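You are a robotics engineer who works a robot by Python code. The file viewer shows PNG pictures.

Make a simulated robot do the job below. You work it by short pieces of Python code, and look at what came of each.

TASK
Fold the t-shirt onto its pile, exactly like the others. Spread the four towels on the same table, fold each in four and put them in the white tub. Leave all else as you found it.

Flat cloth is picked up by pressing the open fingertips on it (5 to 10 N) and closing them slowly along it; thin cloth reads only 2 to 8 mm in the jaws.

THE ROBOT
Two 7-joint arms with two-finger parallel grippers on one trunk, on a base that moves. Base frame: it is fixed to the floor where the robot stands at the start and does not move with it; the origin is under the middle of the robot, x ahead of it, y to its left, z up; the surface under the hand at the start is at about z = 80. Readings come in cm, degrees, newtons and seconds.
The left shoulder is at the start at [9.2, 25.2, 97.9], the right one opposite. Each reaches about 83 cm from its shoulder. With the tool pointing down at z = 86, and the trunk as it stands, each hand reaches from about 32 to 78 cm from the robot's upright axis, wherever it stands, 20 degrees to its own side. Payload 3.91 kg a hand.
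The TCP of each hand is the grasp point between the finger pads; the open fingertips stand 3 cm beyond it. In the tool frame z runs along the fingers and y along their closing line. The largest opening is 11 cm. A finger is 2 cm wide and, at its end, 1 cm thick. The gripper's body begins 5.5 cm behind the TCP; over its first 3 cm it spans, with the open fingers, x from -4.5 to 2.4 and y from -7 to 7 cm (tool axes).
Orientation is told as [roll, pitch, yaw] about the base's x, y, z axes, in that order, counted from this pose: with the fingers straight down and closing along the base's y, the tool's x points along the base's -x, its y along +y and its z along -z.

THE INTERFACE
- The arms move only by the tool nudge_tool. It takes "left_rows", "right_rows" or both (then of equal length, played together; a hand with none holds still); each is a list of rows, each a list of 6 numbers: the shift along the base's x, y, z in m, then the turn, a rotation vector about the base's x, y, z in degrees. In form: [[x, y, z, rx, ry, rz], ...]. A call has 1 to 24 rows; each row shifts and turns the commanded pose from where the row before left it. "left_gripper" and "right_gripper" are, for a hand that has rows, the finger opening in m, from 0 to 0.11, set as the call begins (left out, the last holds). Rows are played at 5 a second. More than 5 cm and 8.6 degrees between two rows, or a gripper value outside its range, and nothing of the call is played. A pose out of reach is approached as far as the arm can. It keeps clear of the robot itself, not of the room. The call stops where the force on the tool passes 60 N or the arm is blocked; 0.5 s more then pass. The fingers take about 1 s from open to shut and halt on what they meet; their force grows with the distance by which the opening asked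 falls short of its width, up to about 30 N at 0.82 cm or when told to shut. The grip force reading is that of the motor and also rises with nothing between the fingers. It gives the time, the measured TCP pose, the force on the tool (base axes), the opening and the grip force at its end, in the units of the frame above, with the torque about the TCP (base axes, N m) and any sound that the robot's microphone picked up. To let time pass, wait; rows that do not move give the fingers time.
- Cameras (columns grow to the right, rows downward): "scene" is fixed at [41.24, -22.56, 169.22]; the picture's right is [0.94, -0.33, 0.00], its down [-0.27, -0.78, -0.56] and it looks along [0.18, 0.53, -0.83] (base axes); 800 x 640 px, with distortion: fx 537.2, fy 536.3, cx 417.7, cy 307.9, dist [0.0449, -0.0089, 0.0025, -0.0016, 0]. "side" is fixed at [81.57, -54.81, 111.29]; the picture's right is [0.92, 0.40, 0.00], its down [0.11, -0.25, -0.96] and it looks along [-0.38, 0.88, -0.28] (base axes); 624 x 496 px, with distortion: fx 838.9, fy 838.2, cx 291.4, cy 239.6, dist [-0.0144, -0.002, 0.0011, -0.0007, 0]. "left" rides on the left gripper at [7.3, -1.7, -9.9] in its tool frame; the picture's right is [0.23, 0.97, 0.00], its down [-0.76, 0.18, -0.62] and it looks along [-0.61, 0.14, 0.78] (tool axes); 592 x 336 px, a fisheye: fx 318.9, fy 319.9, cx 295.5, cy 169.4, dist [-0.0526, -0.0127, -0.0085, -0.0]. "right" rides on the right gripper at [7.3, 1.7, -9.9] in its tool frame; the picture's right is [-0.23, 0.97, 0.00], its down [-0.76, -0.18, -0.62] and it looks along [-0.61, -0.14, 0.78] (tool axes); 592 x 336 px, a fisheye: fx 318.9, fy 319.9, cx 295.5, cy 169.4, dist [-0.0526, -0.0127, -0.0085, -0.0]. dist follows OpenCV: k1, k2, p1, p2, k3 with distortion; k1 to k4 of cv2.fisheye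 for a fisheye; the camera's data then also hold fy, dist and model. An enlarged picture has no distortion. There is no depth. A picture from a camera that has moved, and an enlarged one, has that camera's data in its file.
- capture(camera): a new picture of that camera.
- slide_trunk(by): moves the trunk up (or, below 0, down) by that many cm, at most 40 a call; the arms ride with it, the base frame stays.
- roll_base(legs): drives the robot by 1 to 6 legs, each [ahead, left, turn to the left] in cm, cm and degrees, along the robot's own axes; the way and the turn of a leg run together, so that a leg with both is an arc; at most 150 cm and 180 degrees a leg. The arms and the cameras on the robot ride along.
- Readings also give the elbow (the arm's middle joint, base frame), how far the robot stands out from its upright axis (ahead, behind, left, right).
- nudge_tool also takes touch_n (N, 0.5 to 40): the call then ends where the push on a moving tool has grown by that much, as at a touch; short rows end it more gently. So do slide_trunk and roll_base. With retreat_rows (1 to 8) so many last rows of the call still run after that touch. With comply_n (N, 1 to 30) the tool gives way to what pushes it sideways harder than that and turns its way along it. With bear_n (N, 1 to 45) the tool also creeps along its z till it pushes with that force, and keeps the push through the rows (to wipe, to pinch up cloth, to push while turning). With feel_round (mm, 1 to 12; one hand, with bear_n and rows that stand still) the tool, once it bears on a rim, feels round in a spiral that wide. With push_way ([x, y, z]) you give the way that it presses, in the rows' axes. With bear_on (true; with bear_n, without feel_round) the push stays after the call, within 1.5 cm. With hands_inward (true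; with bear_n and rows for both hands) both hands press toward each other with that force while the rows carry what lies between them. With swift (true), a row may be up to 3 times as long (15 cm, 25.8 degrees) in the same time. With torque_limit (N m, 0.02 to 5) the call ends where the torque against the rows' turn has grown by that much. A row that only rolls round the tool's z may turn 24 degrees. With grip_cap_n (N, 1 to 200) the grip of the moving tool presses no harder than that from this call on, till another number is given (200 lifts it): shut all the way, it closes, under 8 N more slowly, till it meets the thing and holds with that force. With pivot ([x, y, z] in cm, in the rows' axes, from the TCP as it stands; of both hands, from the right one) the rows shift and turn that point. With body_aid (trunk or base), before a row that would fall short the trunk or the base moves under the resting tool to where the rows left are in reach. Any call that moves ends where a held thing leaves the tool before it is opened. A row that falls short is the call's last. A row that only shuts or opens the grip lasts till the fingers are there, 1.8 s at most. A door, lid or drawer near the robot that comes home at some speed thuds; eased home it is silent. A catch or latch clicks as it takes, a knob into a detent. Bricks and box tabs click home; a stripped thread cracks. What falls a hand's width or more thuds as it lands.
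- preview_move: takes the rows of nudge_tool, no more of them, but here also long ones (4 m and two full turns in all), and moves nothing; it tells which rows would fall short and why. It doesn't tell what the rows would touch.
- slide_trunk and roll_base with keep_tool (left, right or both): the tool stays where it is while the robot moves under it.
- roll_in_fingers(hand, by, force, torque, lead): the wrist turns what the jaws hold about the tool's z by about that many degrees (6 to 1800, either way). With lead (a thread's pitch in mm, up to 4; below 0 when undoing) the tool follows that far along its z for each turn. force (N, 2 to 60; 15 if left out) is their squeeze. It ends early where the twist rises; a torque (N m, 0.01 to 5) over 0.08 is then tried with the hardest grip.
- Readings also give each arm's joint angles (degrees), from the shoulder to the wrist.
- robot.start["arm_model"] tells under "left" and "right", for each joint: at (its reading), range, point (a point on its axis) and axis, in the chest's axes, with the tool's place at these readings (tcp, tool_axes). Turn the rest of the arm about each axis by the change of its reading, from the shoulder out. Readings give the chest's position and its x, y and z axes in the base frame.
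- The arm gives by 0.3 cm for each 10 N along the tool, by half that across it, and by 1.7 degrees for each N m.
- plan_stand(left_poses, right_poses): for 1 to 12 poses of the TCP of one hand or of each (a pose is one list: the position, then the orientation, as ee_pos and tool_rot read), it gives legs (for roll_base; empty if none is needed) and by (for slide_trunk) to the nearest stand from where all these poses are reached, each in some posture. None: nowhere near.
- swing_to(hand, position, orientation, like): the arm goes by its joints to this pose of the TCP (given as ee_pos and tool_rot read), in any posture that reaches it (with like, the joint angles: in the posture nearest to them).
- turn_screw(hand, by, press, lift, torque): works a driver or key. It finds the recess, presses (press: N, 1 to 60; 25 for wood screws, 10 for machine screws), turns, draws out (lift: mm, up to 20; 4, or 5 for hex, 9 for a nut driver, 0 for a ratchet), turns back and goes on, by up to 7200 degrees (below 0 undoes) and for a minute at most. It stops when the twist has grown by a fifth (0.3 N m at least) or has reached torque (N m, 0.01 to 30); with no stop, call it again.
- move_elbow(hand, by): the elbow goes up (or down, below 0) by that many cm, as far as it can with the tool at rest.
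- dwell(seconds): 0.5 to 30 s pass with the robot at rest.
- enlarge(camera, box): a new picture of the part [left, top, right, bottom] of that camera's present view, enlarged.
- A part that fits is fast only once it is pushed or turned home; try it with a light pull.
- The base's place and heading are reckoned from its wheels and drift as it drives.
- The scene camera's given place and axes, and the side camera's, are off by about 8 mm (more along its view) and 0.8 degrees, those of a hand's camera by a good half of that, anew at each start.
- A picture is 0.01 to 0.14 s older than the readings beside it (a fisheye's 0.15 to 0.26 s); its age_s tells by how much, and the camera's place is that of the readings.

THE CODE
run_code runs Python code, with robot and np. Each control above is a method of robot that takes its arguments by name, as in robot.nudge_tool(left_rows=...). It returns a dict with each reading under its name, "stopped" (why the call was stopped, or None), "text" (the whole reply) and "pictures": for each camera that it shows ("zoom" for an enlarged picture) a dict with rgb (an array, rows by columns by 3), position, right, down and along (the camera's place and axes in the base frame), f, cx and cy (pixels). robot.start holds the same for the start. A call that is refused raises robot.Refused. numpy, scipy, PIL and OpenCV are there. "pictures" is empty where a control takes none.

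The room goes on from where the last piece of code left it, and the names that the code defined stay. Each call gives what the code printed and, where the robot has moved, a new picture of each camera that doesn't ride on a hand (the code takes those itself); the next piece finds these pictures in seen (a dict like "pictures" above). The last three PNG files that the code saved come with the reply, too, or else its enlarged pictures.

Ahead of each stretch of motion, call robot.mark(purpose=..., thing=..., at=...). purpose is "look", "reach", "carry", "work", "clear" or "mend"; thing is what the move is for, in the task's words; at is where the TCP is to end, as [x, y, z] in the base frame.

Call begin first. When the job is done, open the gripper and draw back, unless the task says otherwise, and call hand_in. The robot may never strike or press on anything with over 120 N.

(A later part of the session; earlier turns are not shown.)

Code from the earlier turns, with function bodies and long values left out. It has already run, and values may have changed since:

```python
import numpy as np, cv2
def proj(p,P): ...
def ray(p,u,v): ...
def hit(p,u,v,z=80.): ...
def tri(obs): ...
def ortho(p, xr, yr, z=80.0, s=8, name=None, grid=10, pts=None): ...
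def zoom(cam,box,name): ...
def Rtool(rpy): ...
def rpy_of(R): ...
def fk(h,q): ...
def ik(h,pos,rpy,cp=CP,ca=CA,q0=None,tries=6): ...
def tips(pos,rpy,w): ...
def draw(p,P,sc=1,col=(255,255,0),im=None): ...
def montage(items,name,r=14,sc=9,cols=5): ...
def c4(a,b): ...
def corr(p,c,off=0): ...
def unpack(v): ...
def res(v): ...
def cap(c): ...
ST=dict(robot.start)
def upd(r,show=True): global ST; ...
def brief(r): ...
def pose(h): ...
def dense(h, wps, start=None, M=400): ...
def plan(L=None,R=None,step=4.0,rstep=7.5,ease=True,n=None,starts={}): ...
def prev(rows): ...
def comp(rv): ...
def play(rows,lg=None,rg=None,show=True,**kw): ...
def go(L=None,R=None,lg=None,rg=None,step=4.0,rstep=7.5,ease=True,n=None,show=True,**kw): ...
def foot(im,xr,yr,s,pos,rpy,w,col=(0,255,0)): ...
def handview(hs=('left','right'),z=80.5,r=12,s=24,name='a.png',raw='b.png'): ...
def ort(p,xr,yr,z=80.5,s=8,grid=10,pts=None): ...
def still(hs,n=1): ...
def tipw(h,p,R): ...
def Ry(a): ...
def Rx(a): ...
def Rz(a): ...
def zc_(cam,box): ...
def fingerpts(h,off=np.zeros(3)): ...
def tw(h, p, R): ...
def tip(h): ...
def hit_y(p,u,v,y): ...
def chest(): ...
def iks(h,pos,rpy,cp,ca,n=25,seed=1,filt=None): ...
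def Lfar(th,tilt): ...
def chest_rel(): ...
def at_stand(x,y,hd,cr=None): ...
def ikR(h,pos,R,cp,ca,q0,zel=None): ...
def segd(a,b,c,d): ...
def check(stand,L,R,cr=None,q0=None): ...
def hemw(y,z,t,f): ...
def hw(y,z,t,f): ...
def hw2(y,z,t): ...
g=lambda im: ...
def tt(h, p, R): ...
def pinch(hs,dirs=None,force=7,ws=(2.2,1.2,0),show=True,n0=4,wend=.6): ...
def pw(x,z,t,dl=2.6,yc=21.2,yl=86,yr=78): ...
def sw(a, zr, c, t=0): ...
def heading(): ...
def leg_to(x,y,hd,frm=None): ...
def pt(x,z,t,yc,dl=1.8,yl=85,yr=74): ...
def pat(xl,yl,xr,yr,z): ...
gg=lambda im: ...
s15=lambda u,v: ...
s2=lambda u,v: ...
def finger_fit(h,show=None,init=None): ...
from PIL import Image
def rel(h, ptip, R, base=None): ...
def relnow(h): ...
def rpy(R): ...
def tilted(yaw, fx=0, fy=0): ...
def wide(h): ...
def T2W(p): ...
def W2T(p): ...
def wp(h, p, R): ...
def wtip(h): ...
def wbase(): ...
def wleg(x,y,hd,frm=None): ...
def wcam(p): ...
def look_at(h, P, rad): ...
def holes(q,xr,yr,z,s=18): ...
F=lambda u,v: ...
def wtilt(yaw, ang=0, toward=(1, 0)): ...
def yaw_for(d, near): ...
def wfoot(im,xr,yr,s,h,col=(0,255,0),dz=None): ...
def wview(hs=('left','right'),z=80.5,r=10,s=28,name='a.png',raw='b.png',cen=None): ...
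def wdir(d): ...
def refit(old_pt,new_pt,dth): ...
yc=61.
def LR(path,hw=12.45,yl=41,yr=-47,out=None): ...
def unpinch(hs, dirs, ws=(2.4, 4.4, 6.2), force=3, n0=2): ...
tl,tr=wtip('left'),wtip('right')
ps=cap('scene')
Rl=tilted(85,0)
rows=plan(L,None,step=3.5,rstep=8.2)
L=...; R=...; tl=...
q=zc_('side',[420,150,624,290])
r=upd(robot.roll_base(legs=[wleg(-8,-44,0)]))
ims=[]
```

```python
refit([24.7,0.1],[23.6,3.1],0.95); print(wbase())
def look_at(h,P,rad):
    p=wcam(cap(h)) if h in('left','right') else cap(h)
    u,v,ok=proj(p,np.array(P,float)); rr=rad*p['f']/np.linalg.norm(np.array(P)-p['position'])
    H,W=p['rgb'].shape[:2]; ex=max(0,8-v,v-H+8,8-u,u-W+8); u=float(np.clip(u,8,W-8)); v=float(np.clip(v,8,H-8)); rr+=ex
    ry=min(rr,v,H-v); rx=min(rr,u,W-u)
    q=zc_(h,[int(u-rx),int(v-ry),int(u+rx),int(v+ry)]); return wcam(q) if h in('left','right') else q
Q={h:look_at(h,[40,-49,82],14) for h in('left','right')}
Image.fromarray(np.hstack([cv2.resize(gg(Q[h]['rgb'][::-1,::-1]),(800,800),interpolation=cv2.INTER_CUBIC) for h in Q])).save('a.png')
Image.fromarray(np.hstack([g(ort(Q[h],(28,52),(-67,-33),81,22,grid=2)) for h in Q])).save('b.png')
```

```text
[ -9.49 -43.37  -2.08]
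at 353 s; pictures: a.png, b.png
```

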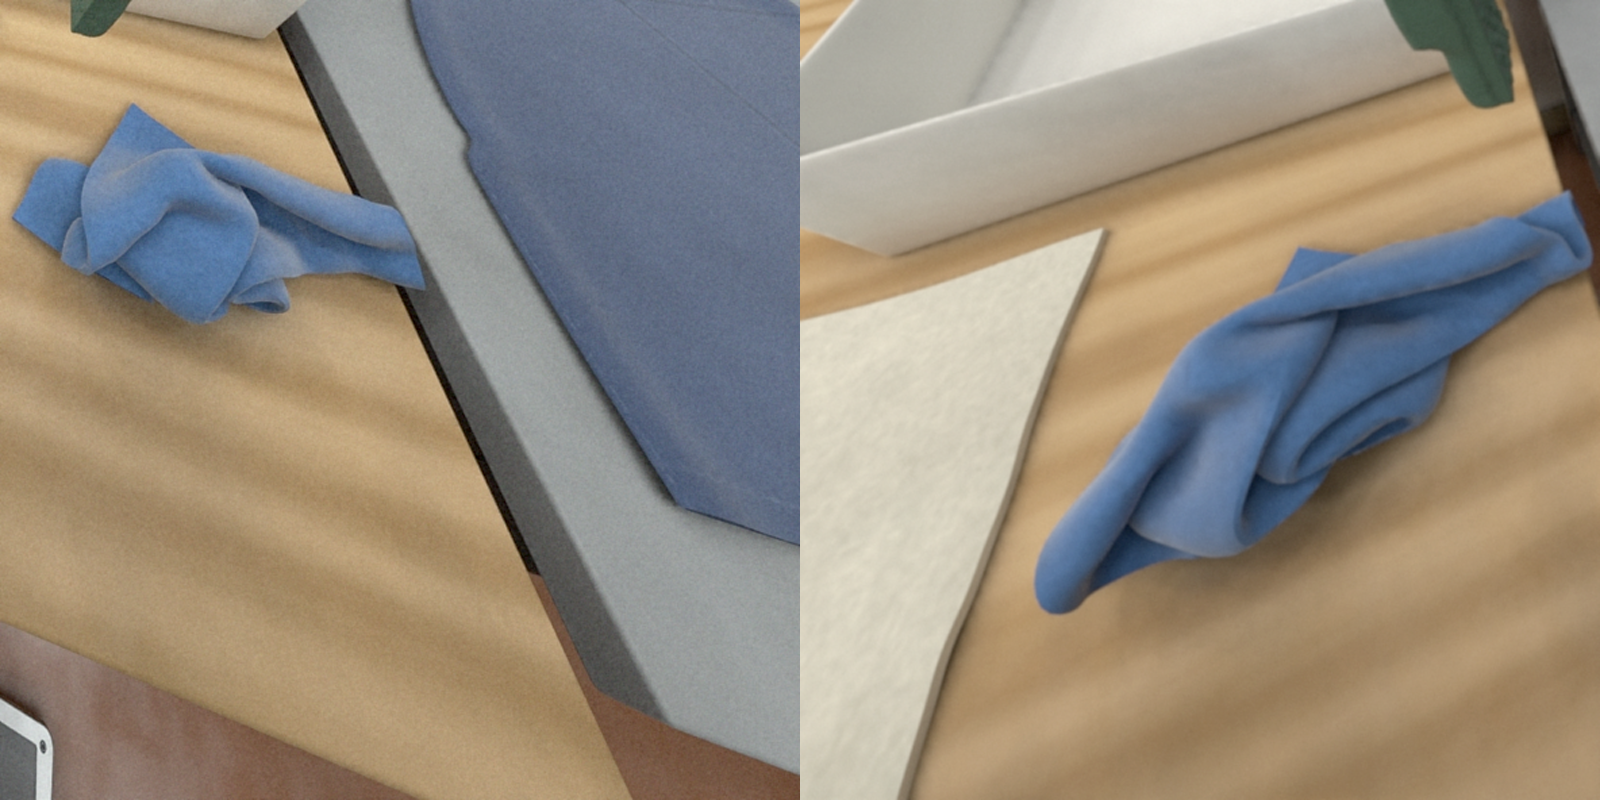

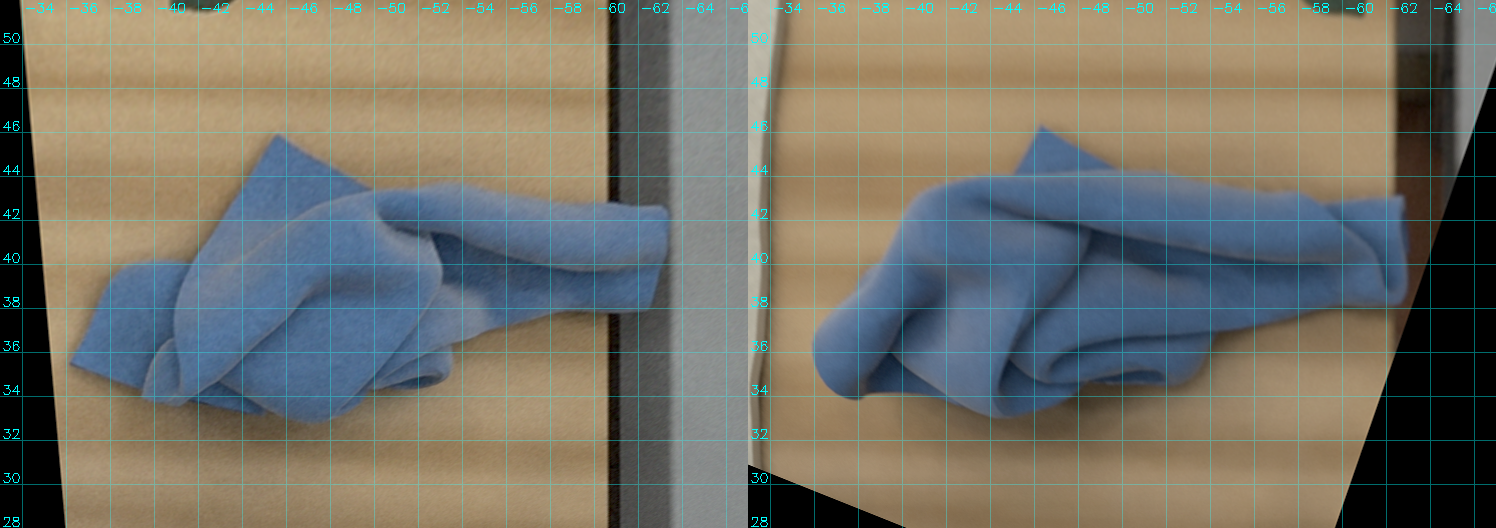

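```python
Q3={h:look_at(h,[40,-59,82],5.5) for h in('left','right')}
Q4={h:look_at(h,[37,-41,82],7) for h in('left','right')}
Image.fromarray(np.vstack([np.hstack([gg(q[h]['rgb'][::-1,::-1]) for h in q]) for q in(Q3,Q4)])).save('a.png')
print([Q[h]['position'] for h in Q])
```

```text
[array([ 27.43, -30.03, 115.26]), array([ 26.1 , -62.56, 115.15])]
at 353 s; pictures: a.png
```

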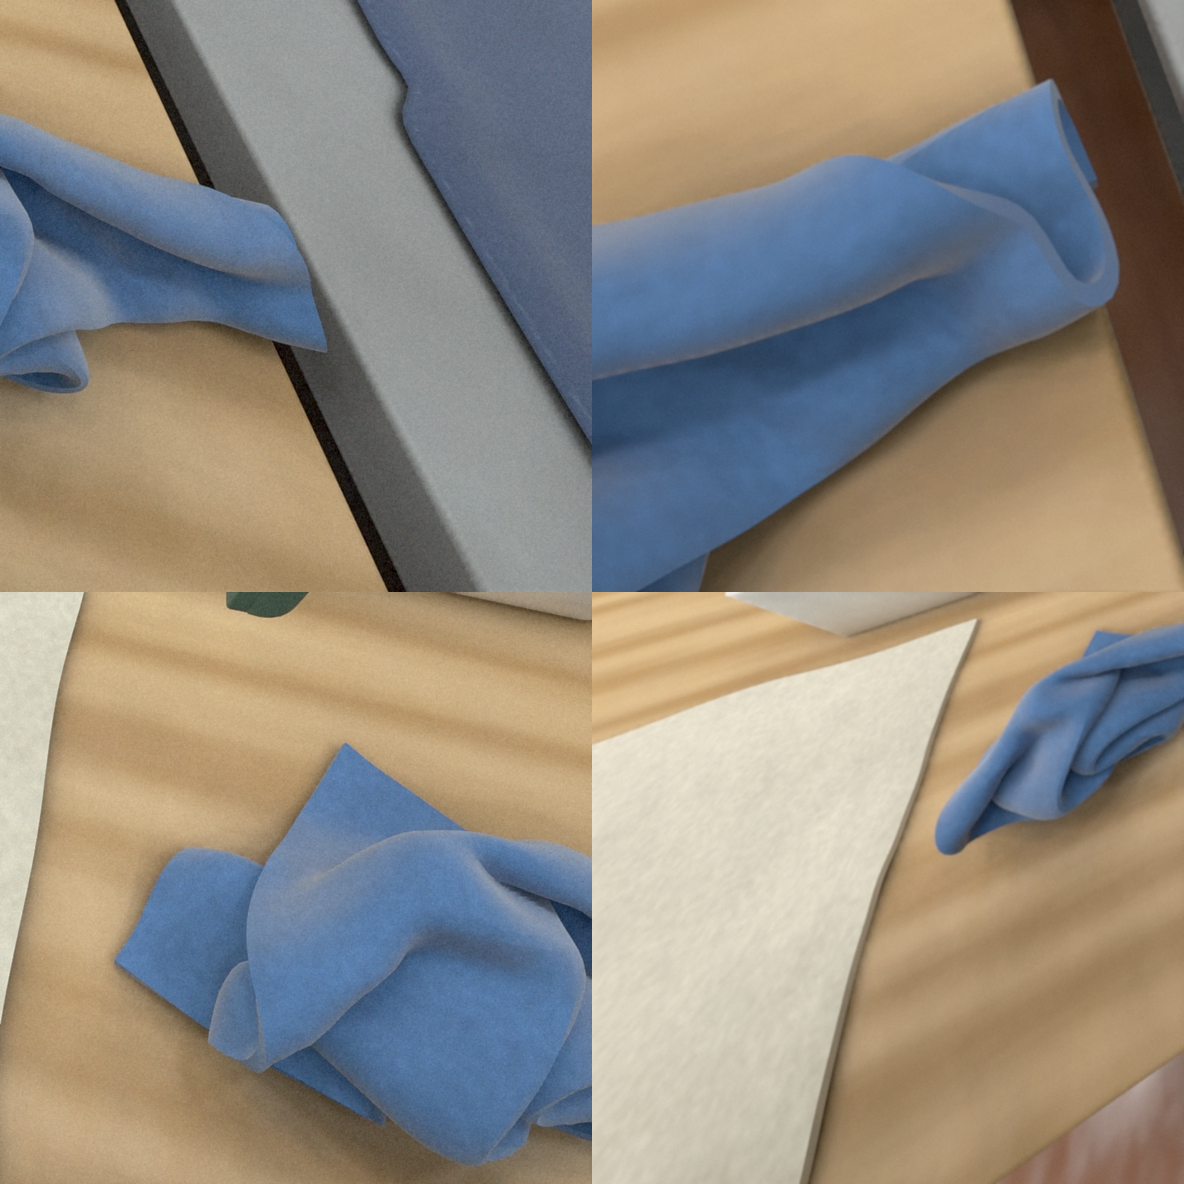

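```python
Rr=tilted(-92,0)
R=[wp('right',[41,-51,97],tilted(-55,3)),wp('right',[43.3,-45.6,88.5],Rr)]
L=[wp('left',[34.5,-23,102],tilted(-10,5)),wp('left',[34,-19,99],tilted(-25,0))]
rows=plan(L,R,step=3.5,rstep=8.2); r=prev(rows)
if 'every row' in r['text']:
    robot.mark(purpose='reach',thing='blue towel',at=list(wp('right',[43.3,-45.6,80.5],Rr)[0]))
    play(rows,lg=6,rg=5.2)
    P=wview(('right',),z=80.5,r=10,s=30,raw=None)
    Q5={h:look_at(h,[41,-44,82],8) for h in('left','right')}
    Image.fromarray(np.hstack([gg(Q5[h]['rgb'][::-1,::-1]) for h in Q5])).save('b.png')
```

```text
preview: every row is in reach
t 355.8 stopped: None
  left [32.04, -22.39, 101.83] [0.2, 0.1, -28.7] F [-0.4, -0.1, 0.1] w 5.98 g 0.1 el [19.0, 4.71, 114.3]
  right [39.64, -49.56, 91.85] [-0.2, 0.1, -95.7] F [0.4, 0.0, 0.3] w 5.19 g 0.1 el [23.69, -76.0, 110.29]
   left joints allow a turn about the tool's z of: [210.0, -130.0] | right joints allow a turn about the tool's z of: [190.0, -150.0] | stops so far: 1
at 356 s; pictures: scene, side, a.png, b.png
```

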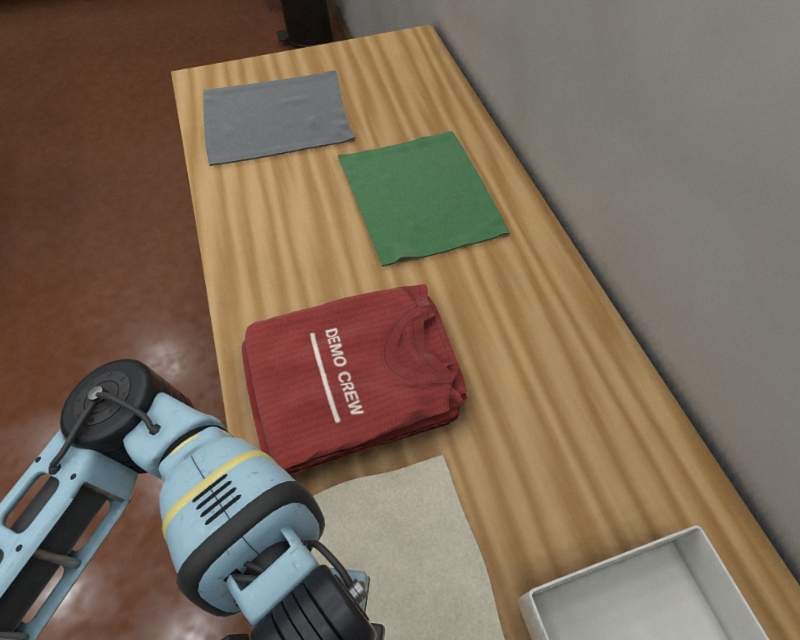

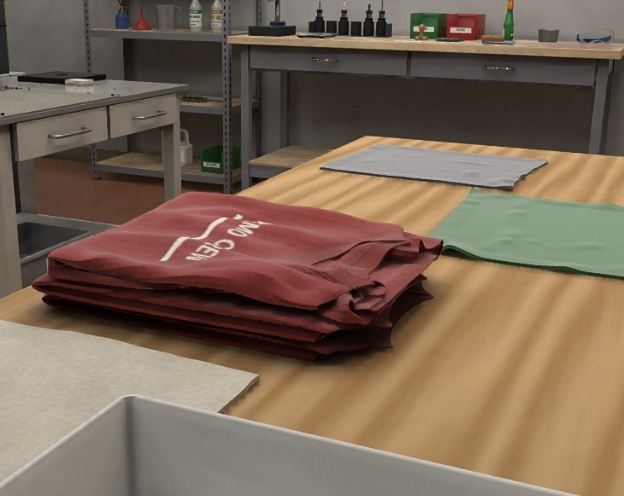

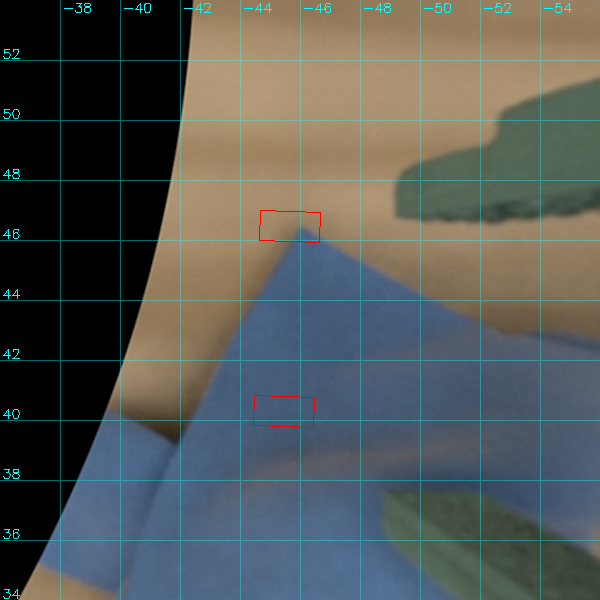

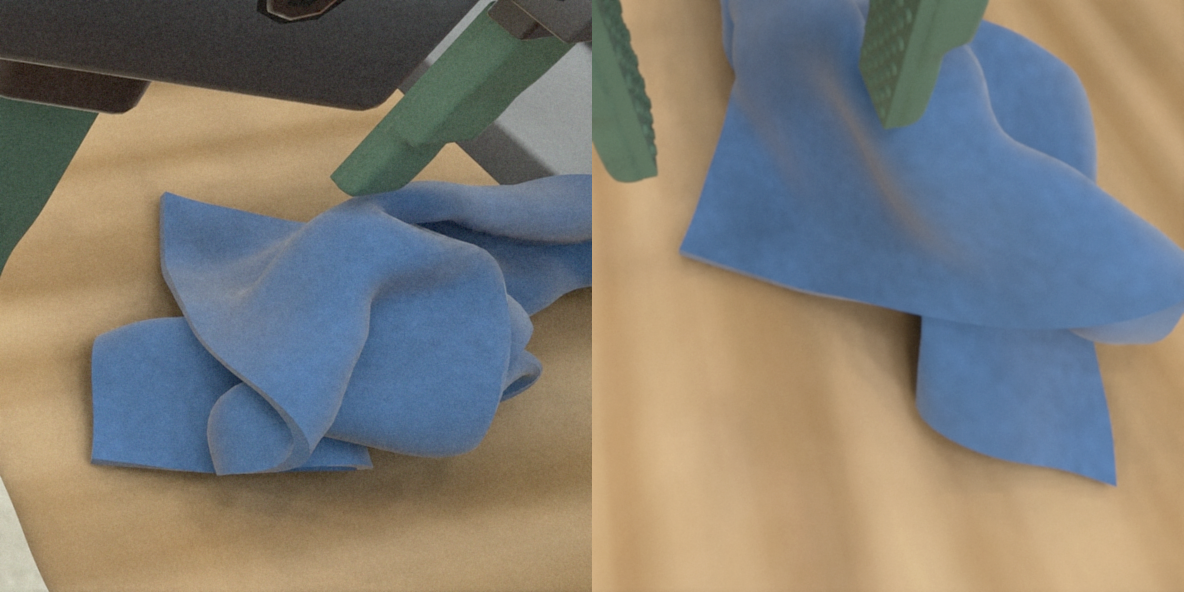

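```python
go(None,[wp('right',[43.2,-45.7,80.6],Rr)],rg=4.7,step=2.2,show=False); print(wtip('right'),ST['right_ft_force'])
Q6={h:look_at(h,[42,-45,82],7) for h in('left','right')}
r=pinch(['right'],dirs={'right':wdir((-1,0))},force=7,ws=(3.4,2.2),n0=2,wend=.8)
Q7={h:look_at(h,[42,-45,82],7) for h in('left','right')}
Image.fromarray(np.vstack([np.hstack([gg(q[h]['rgb'][::-1,::-1]) for h in q]) for q in(Q6,Q7)])).save('a.png')
```

```text
[ 43.2  -45.67  81.37] [2.9, -0.6, 16.7]
touch [('right', [39.42, -49.68, 84.82], 9.9)]
3.4 [('right', [38.85, -49.64, 84.64], 3.42, 5.5, 0.0)] 358.8
2.2 [('right', [38.17, -49.57, 84.6], 2.19, 2.9, 0.0)] 359.6
at 360 s; pictures: scene, side, a.png
```

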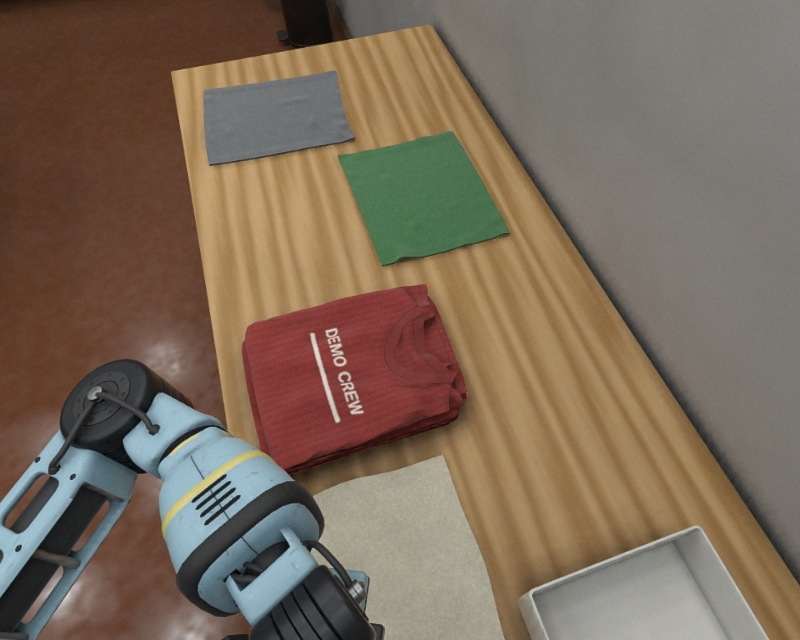

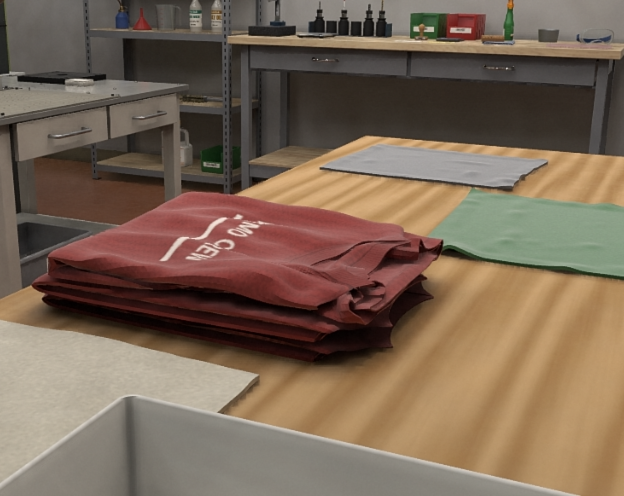

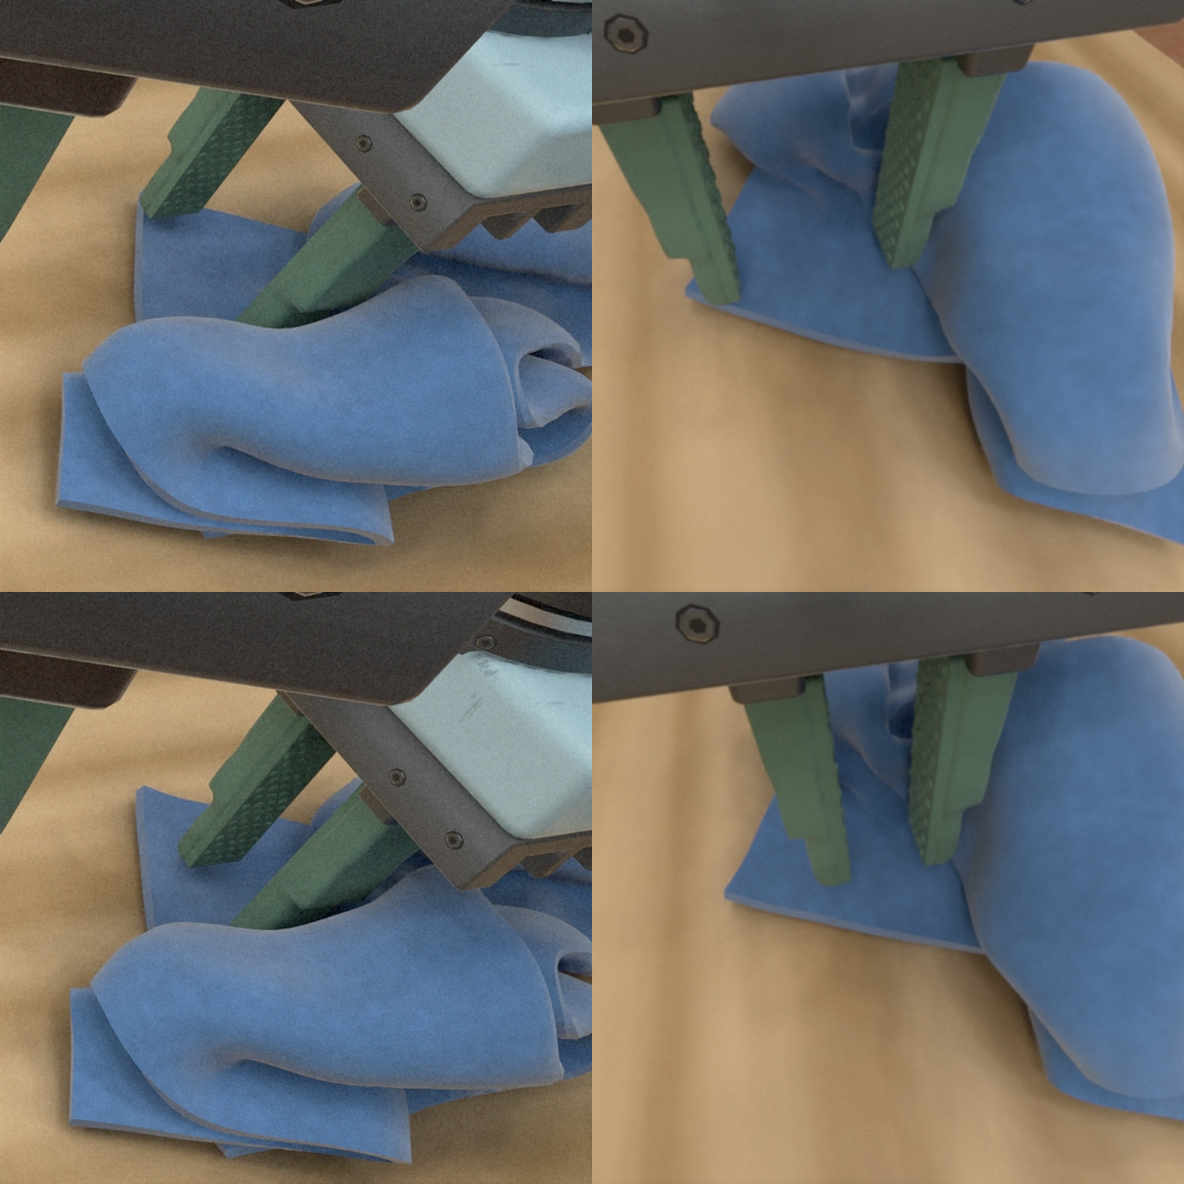

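```python
C1=hit(Q7['right'],591-(725-592),591-(894-592),80.5); print('tip',C1,wtip('right'))
I=wtip('right')-np.array([1,0,0])*(ST['right_grip_width']/2+.5); print('inner',I)
def jaw(I,w,th,d,yaw,h):
    # pose with the inner fingertip at I; d: horizontal unit vector from inner to outer finger; outer lowered by th
    d=np.array([d[0],d[1],0.]); d/=np.linalg.norm(d); y=d*np.cos(np.radians(th))-np.array([0,0,np.sin(np.radians(th))])
    return wp(h,np.array(I)+y*(w/2+.5),wtilt(yaw,th,-d[:2]))
w0=float(C1[0]-I[0]-.5+.35); print('gap',w0)
d=np.array([1.,-.03]); I2=I+[0,0,.35]
th=np.degrees(np.arcsin((I2[2]-80.25)/(w0+1)))
robot.mark(purpose='mend',thing='blue towel',at=list(jaw(I2,.5,22,d,-92,'right')[0]))
rows=plan(None,[jaw(I2+[0,0,.6],w0,3,d,-92,'right'),jaw(I2,w0,th,d,-92,'right')],step=1.0,rstep=4); 
play(rows,rg=w0,show=False); play(still(['right'],3),bear_n=6); print(th,wtip('right'))
Q6={h:look_at(h,[43,-45,82],7) for h in('left','right')}
Image.fromarray(np.hstack([gg(Q6[h]['rgb'][::-1,::-1]) for h in Q6])).save('a.png')
```

```text
tip [ 47.25 -46.04  80.5 ] [ 41.94 -45.67  81.3 ]
inner [ 40.35 -45.67  81.3 ]
gap 6.757065448730982
t 362.0 stopped: None
  left [32.02, -22.4, 101.81] [0.2, 0.1, -28.6] F [-0.3, -0.3, 0.1] w 5.98 g 0.1 el [19.0, 4.7, 114.3]
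  right [40.91, -49.9, 84.08] [-10.1, 0.3, -95.7] F [0.9, -0.9, 6.7] w 6.78 g 0.1 el [23.52, -72.99, 106.0]
   right joints allow a turn about the tool's z of: [200.0, -140.0] | stops so far: 1
10.398202013387472 [ 44.16 -45.77  80.83]
at 362 s; pictures: scene, side, a.png
```

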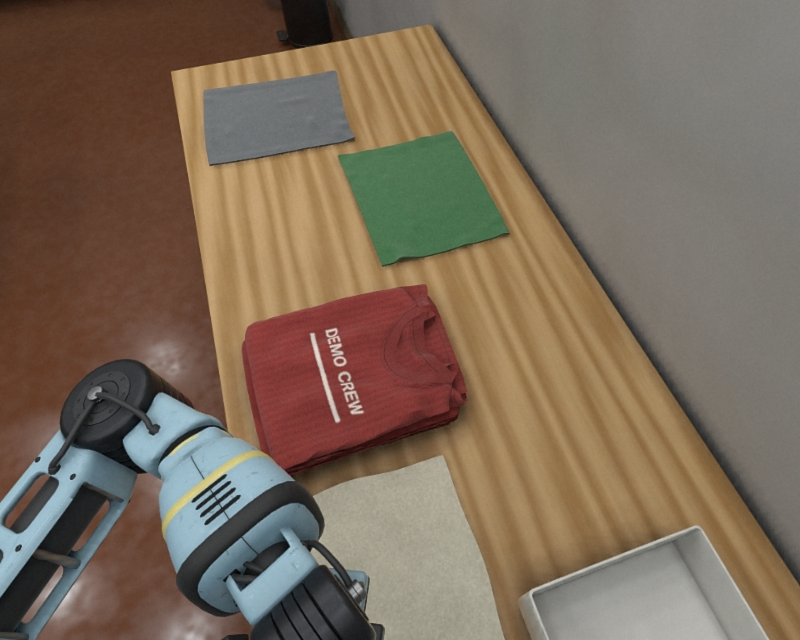

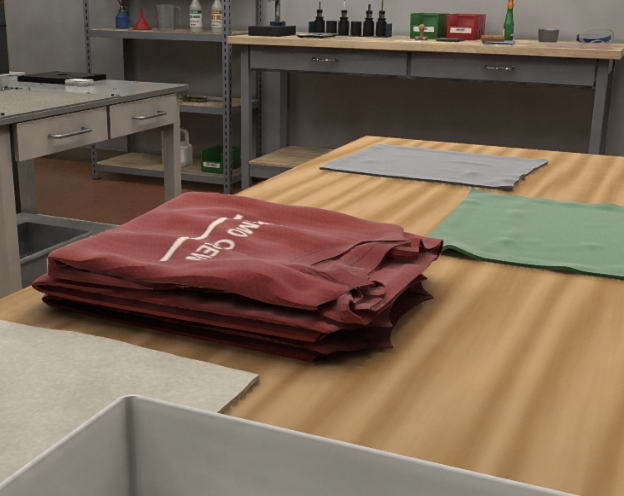

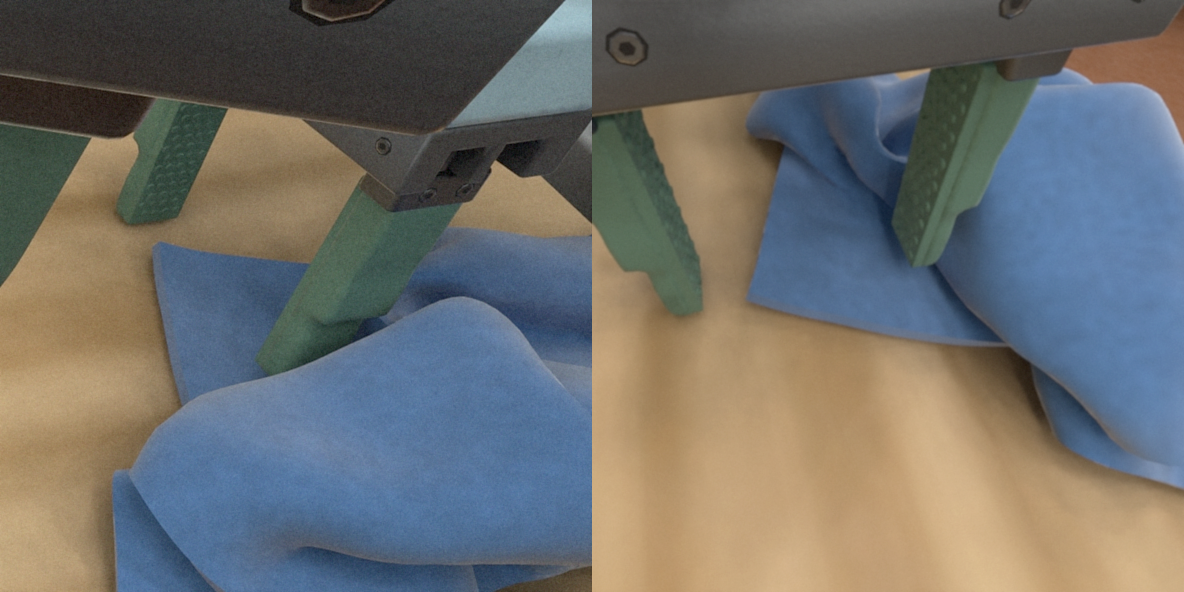

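```python
def load_pos(h,d):
    # where along the closing line (toward d, cm from the middle) the push acts
    p,R=pose(h); y=R[:,1]*np.sign(R[:2,1]@wdir(d)); F=np.array(ST[h+'_ft_force']); T=np.array(ST[h+'_ft_torque'])*100
    T=T-np.cross(3*R[:,2],F); ax=np.cross(y,[0,0,1.]); ax/=np.linalg.norm(ax)
    return float(T@ax/max(F[2],.5))
print(ST['right_ft_force'],ST['right_ft_torque'],load_pos('right',d))
def close_step(h,w,d,dth=0,force=6,n=1,follow=1.):
    p,R=pose(h); dd=np.r_[wdir(d),0]; dd/=np.linalg.norm(dd); dw=max(0,ST[h+'_grip_width']-max(w,.6))
    ax=np.cross([0,0,1.],dd)  # turning about it lowers the outer finger
    sh=-dd*dw/2*follow+dd*3*np.radians(dth)
    rows={h:np.vstack([np.r_[sh/100,ax*dth]]+[np.zeros(6)]*(n-1))}
    r=play(rows,lg=w if h=='left' else None,rg=w if h=='right' else None,bear_n=force,show=False)
    print(h,w,wtip(h),'w',ST[h+'_grip_width'],'F',ST[h+'_ft_force'],'load at %.1f'%load_pos(h,d),'g',ST[h+'_gripper_force'])
close_step('right',5.2,d,1); close_step('right',3.8,d,3)
Q6={h:look_at(h,[43,-45,82],7) for h in('left','right')}
Image.fromarray(np.hstack([gg(Q6[h]['rgb'][::-1,::-1]) for h in Q6])).save('a.png')
```

```text
[0.9, -0.9, 6.7] [-0.1, -0.23, -0.02] 3.6552726687331303
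right 5.2 [ 43.38 -45.77  80.75] w 5.24 F [3.2, -0.2, 4.3] load at 2.4 g 0.5
right 3.8 [ 42.65 -45.74  80.74] w 3.71 F [3.1, 0.3, 4.3] load at 1.6 g 0.3
at 364 s; pictures: scene, side, a.png
```

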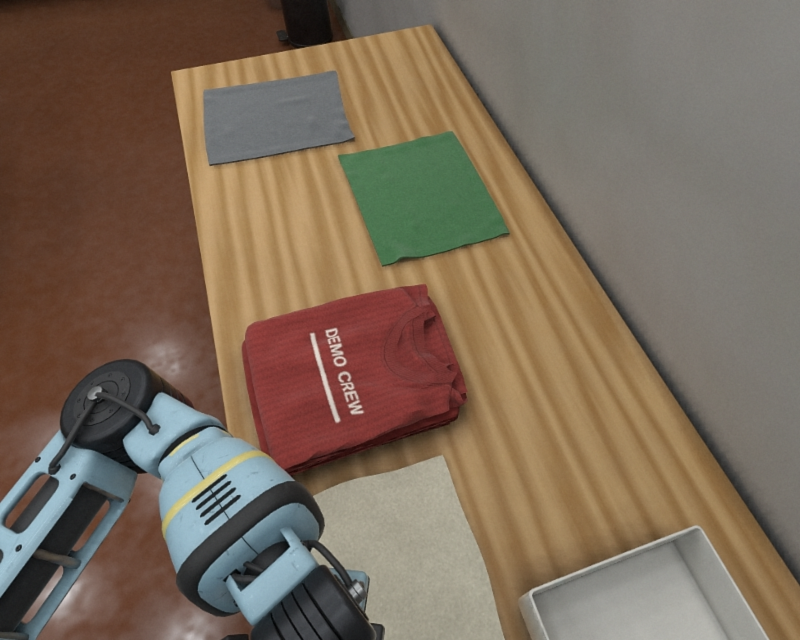

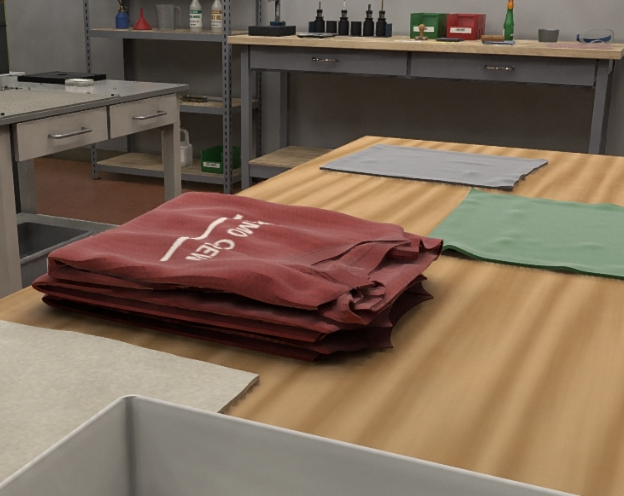

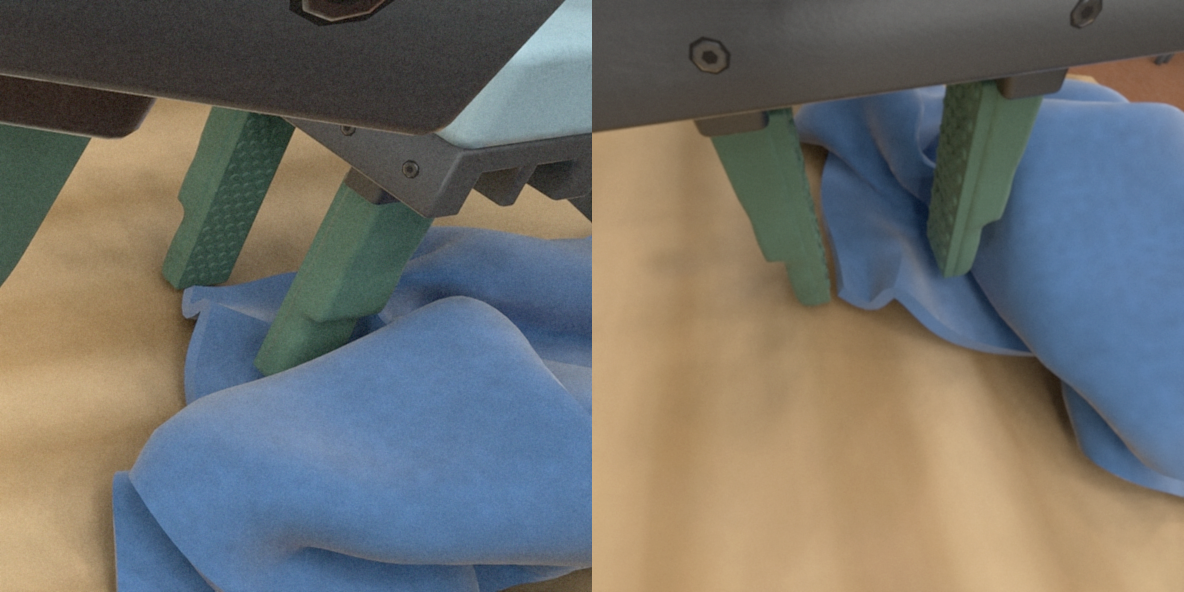

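```python
close_step('right',2.5,d,2); close_step('right',1.4,d,2)
Q6={h:look_at(h,[42,-45,82],7) for h in('left','right')}
close_step('right',0,d,0,n=3)
Q7={h:look_at(h,[42,-45,82],7) for h in('left','right')}
Image.fromarray(np.vstack([np.hstack([gg(q[h]['rgb'][::-1,::-1]) for h in q]) for q in(Q6,Q7)])).save('a.png')
```

```text
right 2.5 [ 41.97 -45.77  80.65] w 2.45 F [1.1, -0.8, 3.8] load at 1.1 g 0.1
right 1.4 [ 41.44 -45.68  80.63] w 1.33 F [1.0, 0.1, 1.5] load at -1.9 g 1.7
right 0 [ 41.05 -45.73  80.83] w 0.66 F [1.0, -1.0, 6.0] load at 0.0 g 17.5
at 366 s; pictures: scene, side, a.png
```

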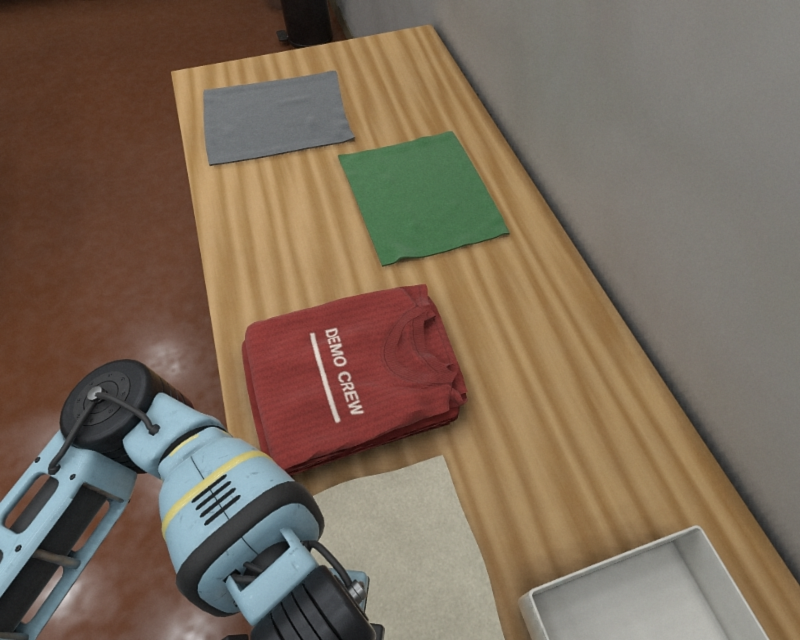

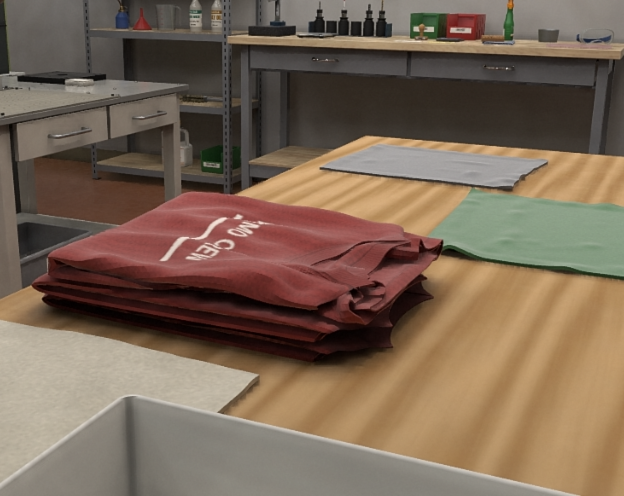

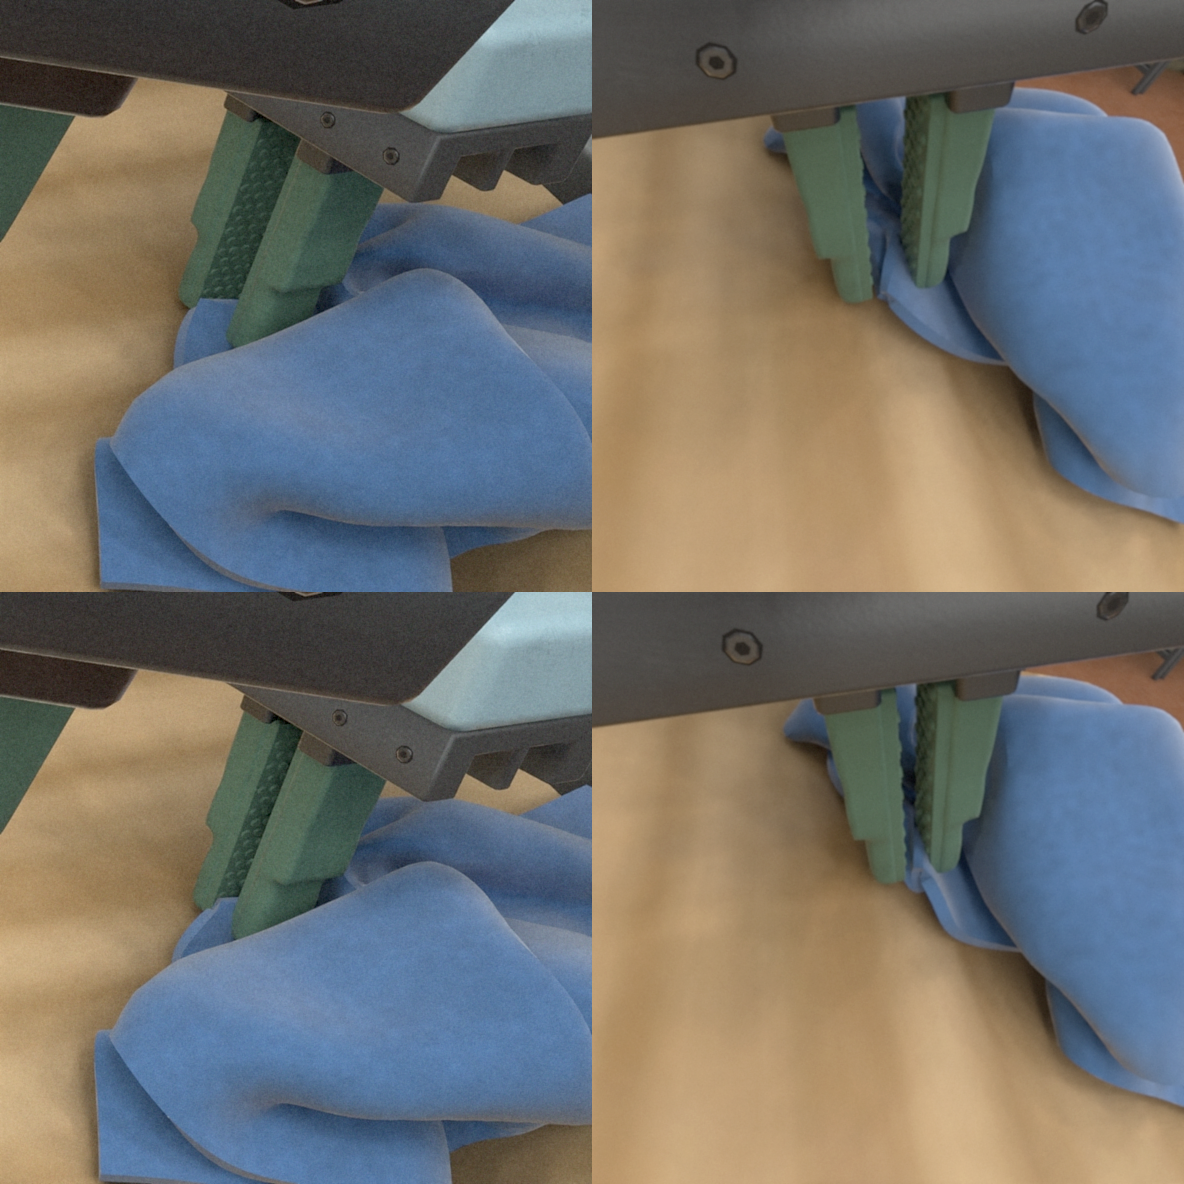

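```python
t=wtip('right'); Rr=tilted(-92,-8)
robot.mark(purpose='work',thing='blue towel',at=list(wp('right',[46,-48,88],Rr)[0]))
rows=plan(None,[wp('right',t+[.8,0,2],wtilt(-92,16,(-1,0))),wp('right',[45.5,-47.5,87],Rr)],step=1.6)
r=play(rows); print(wtip('right'))
Q6={h:look_at(h,[41,-45,83],11) for h in('left','right')}
Image.fromarray(np.hstack([gg(Q6[h]['rgb'][::-1,::-1]) for h in Q6])).save('a.png')
```

```text
t 368.0 stopped: None
  left [32.02, -22.4, 101.81] [0.2, 0.1, -28.6] F [-0.3, -0.6, -0.1] w 5.98 g 0.0 el [19.0, 4.7, 114.29]
  right [42.06, -51.66, 90.08] [-8.3, -0.4, -95.9] F [0.1, 0.5, 0.9] w 0.65 g 17.1 el [23.81, -74.5, 109.31]
   right joints allow a turn about the tool's z of: [200.0, -140.0] | stops so far: 1
[ 45.51 -47.49  86.81]
at 368 s; pictures: scene, side, a.png
```

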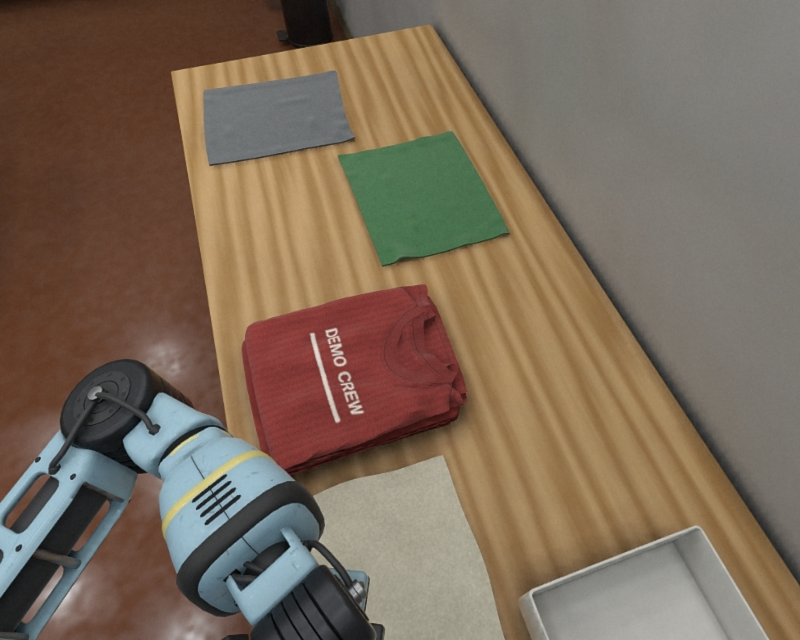

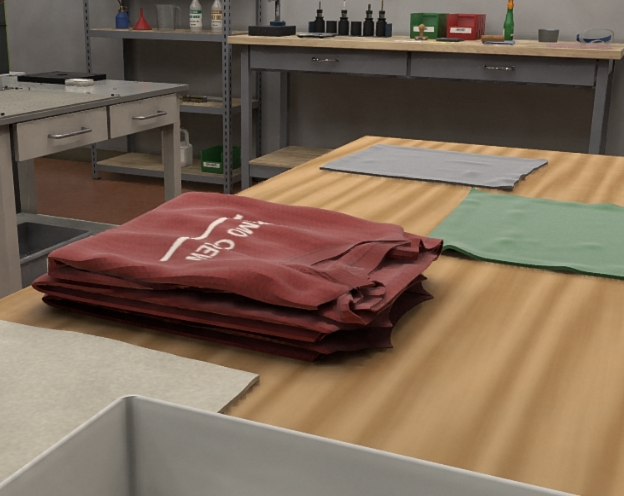

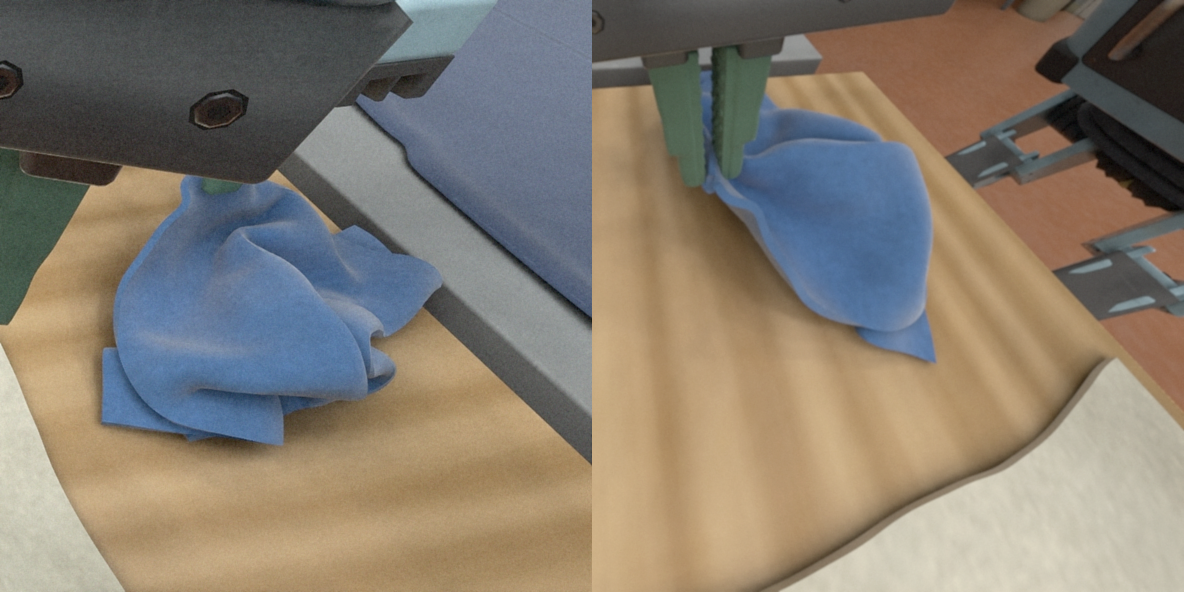

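```python
Rr=tilted(-105,0,0)
robot.mark(purpose='work',thing='blue towel',at=list(wp('right',[47,-57,97],Rr)[0]))
r=go(None,[wp('right',[46.5,-52,92.5],tilted(-98,-3)),wp('right',[47,-57,97],Rr)],step=2.2); print(wtip('right'))
Q6={h:look_at(h,[39,-45,83],13) for h in('left','right')}
Image.fromarray(np.hstack([gg(Q6[h]['rgb'][::-1,::-1]) for h in Q6])).save('a.png')
Image.fromarray(np.hstack([g(ort(Q6[h],(24,54),(-64,-30),81,18,grid=2)) for h in Q6])).save('b.png')
```

```text
t 370.1 stopped: None
  left [32.02, -22.4, 101.81] [0.2, 0.1, -28.6] F [-0.1, -0.3, -0.2] w 5.98 g 0.1 el [19.0, 4.79, 114.3]
  right [42.45, -61.16, 100.23] [0.0, 0.1, -108.4] F [0.0, 0.6, 0.3] w 0.63 g 17.8 el [21.39, -83.31, 114.29]
   right joints allow a turn about the tool's z of: [190.0, -150.0] | stops so far: 1
[ 46.95 -56.94  96.93]
at 371 s; pictures: scene, side, a.png, b.png
```

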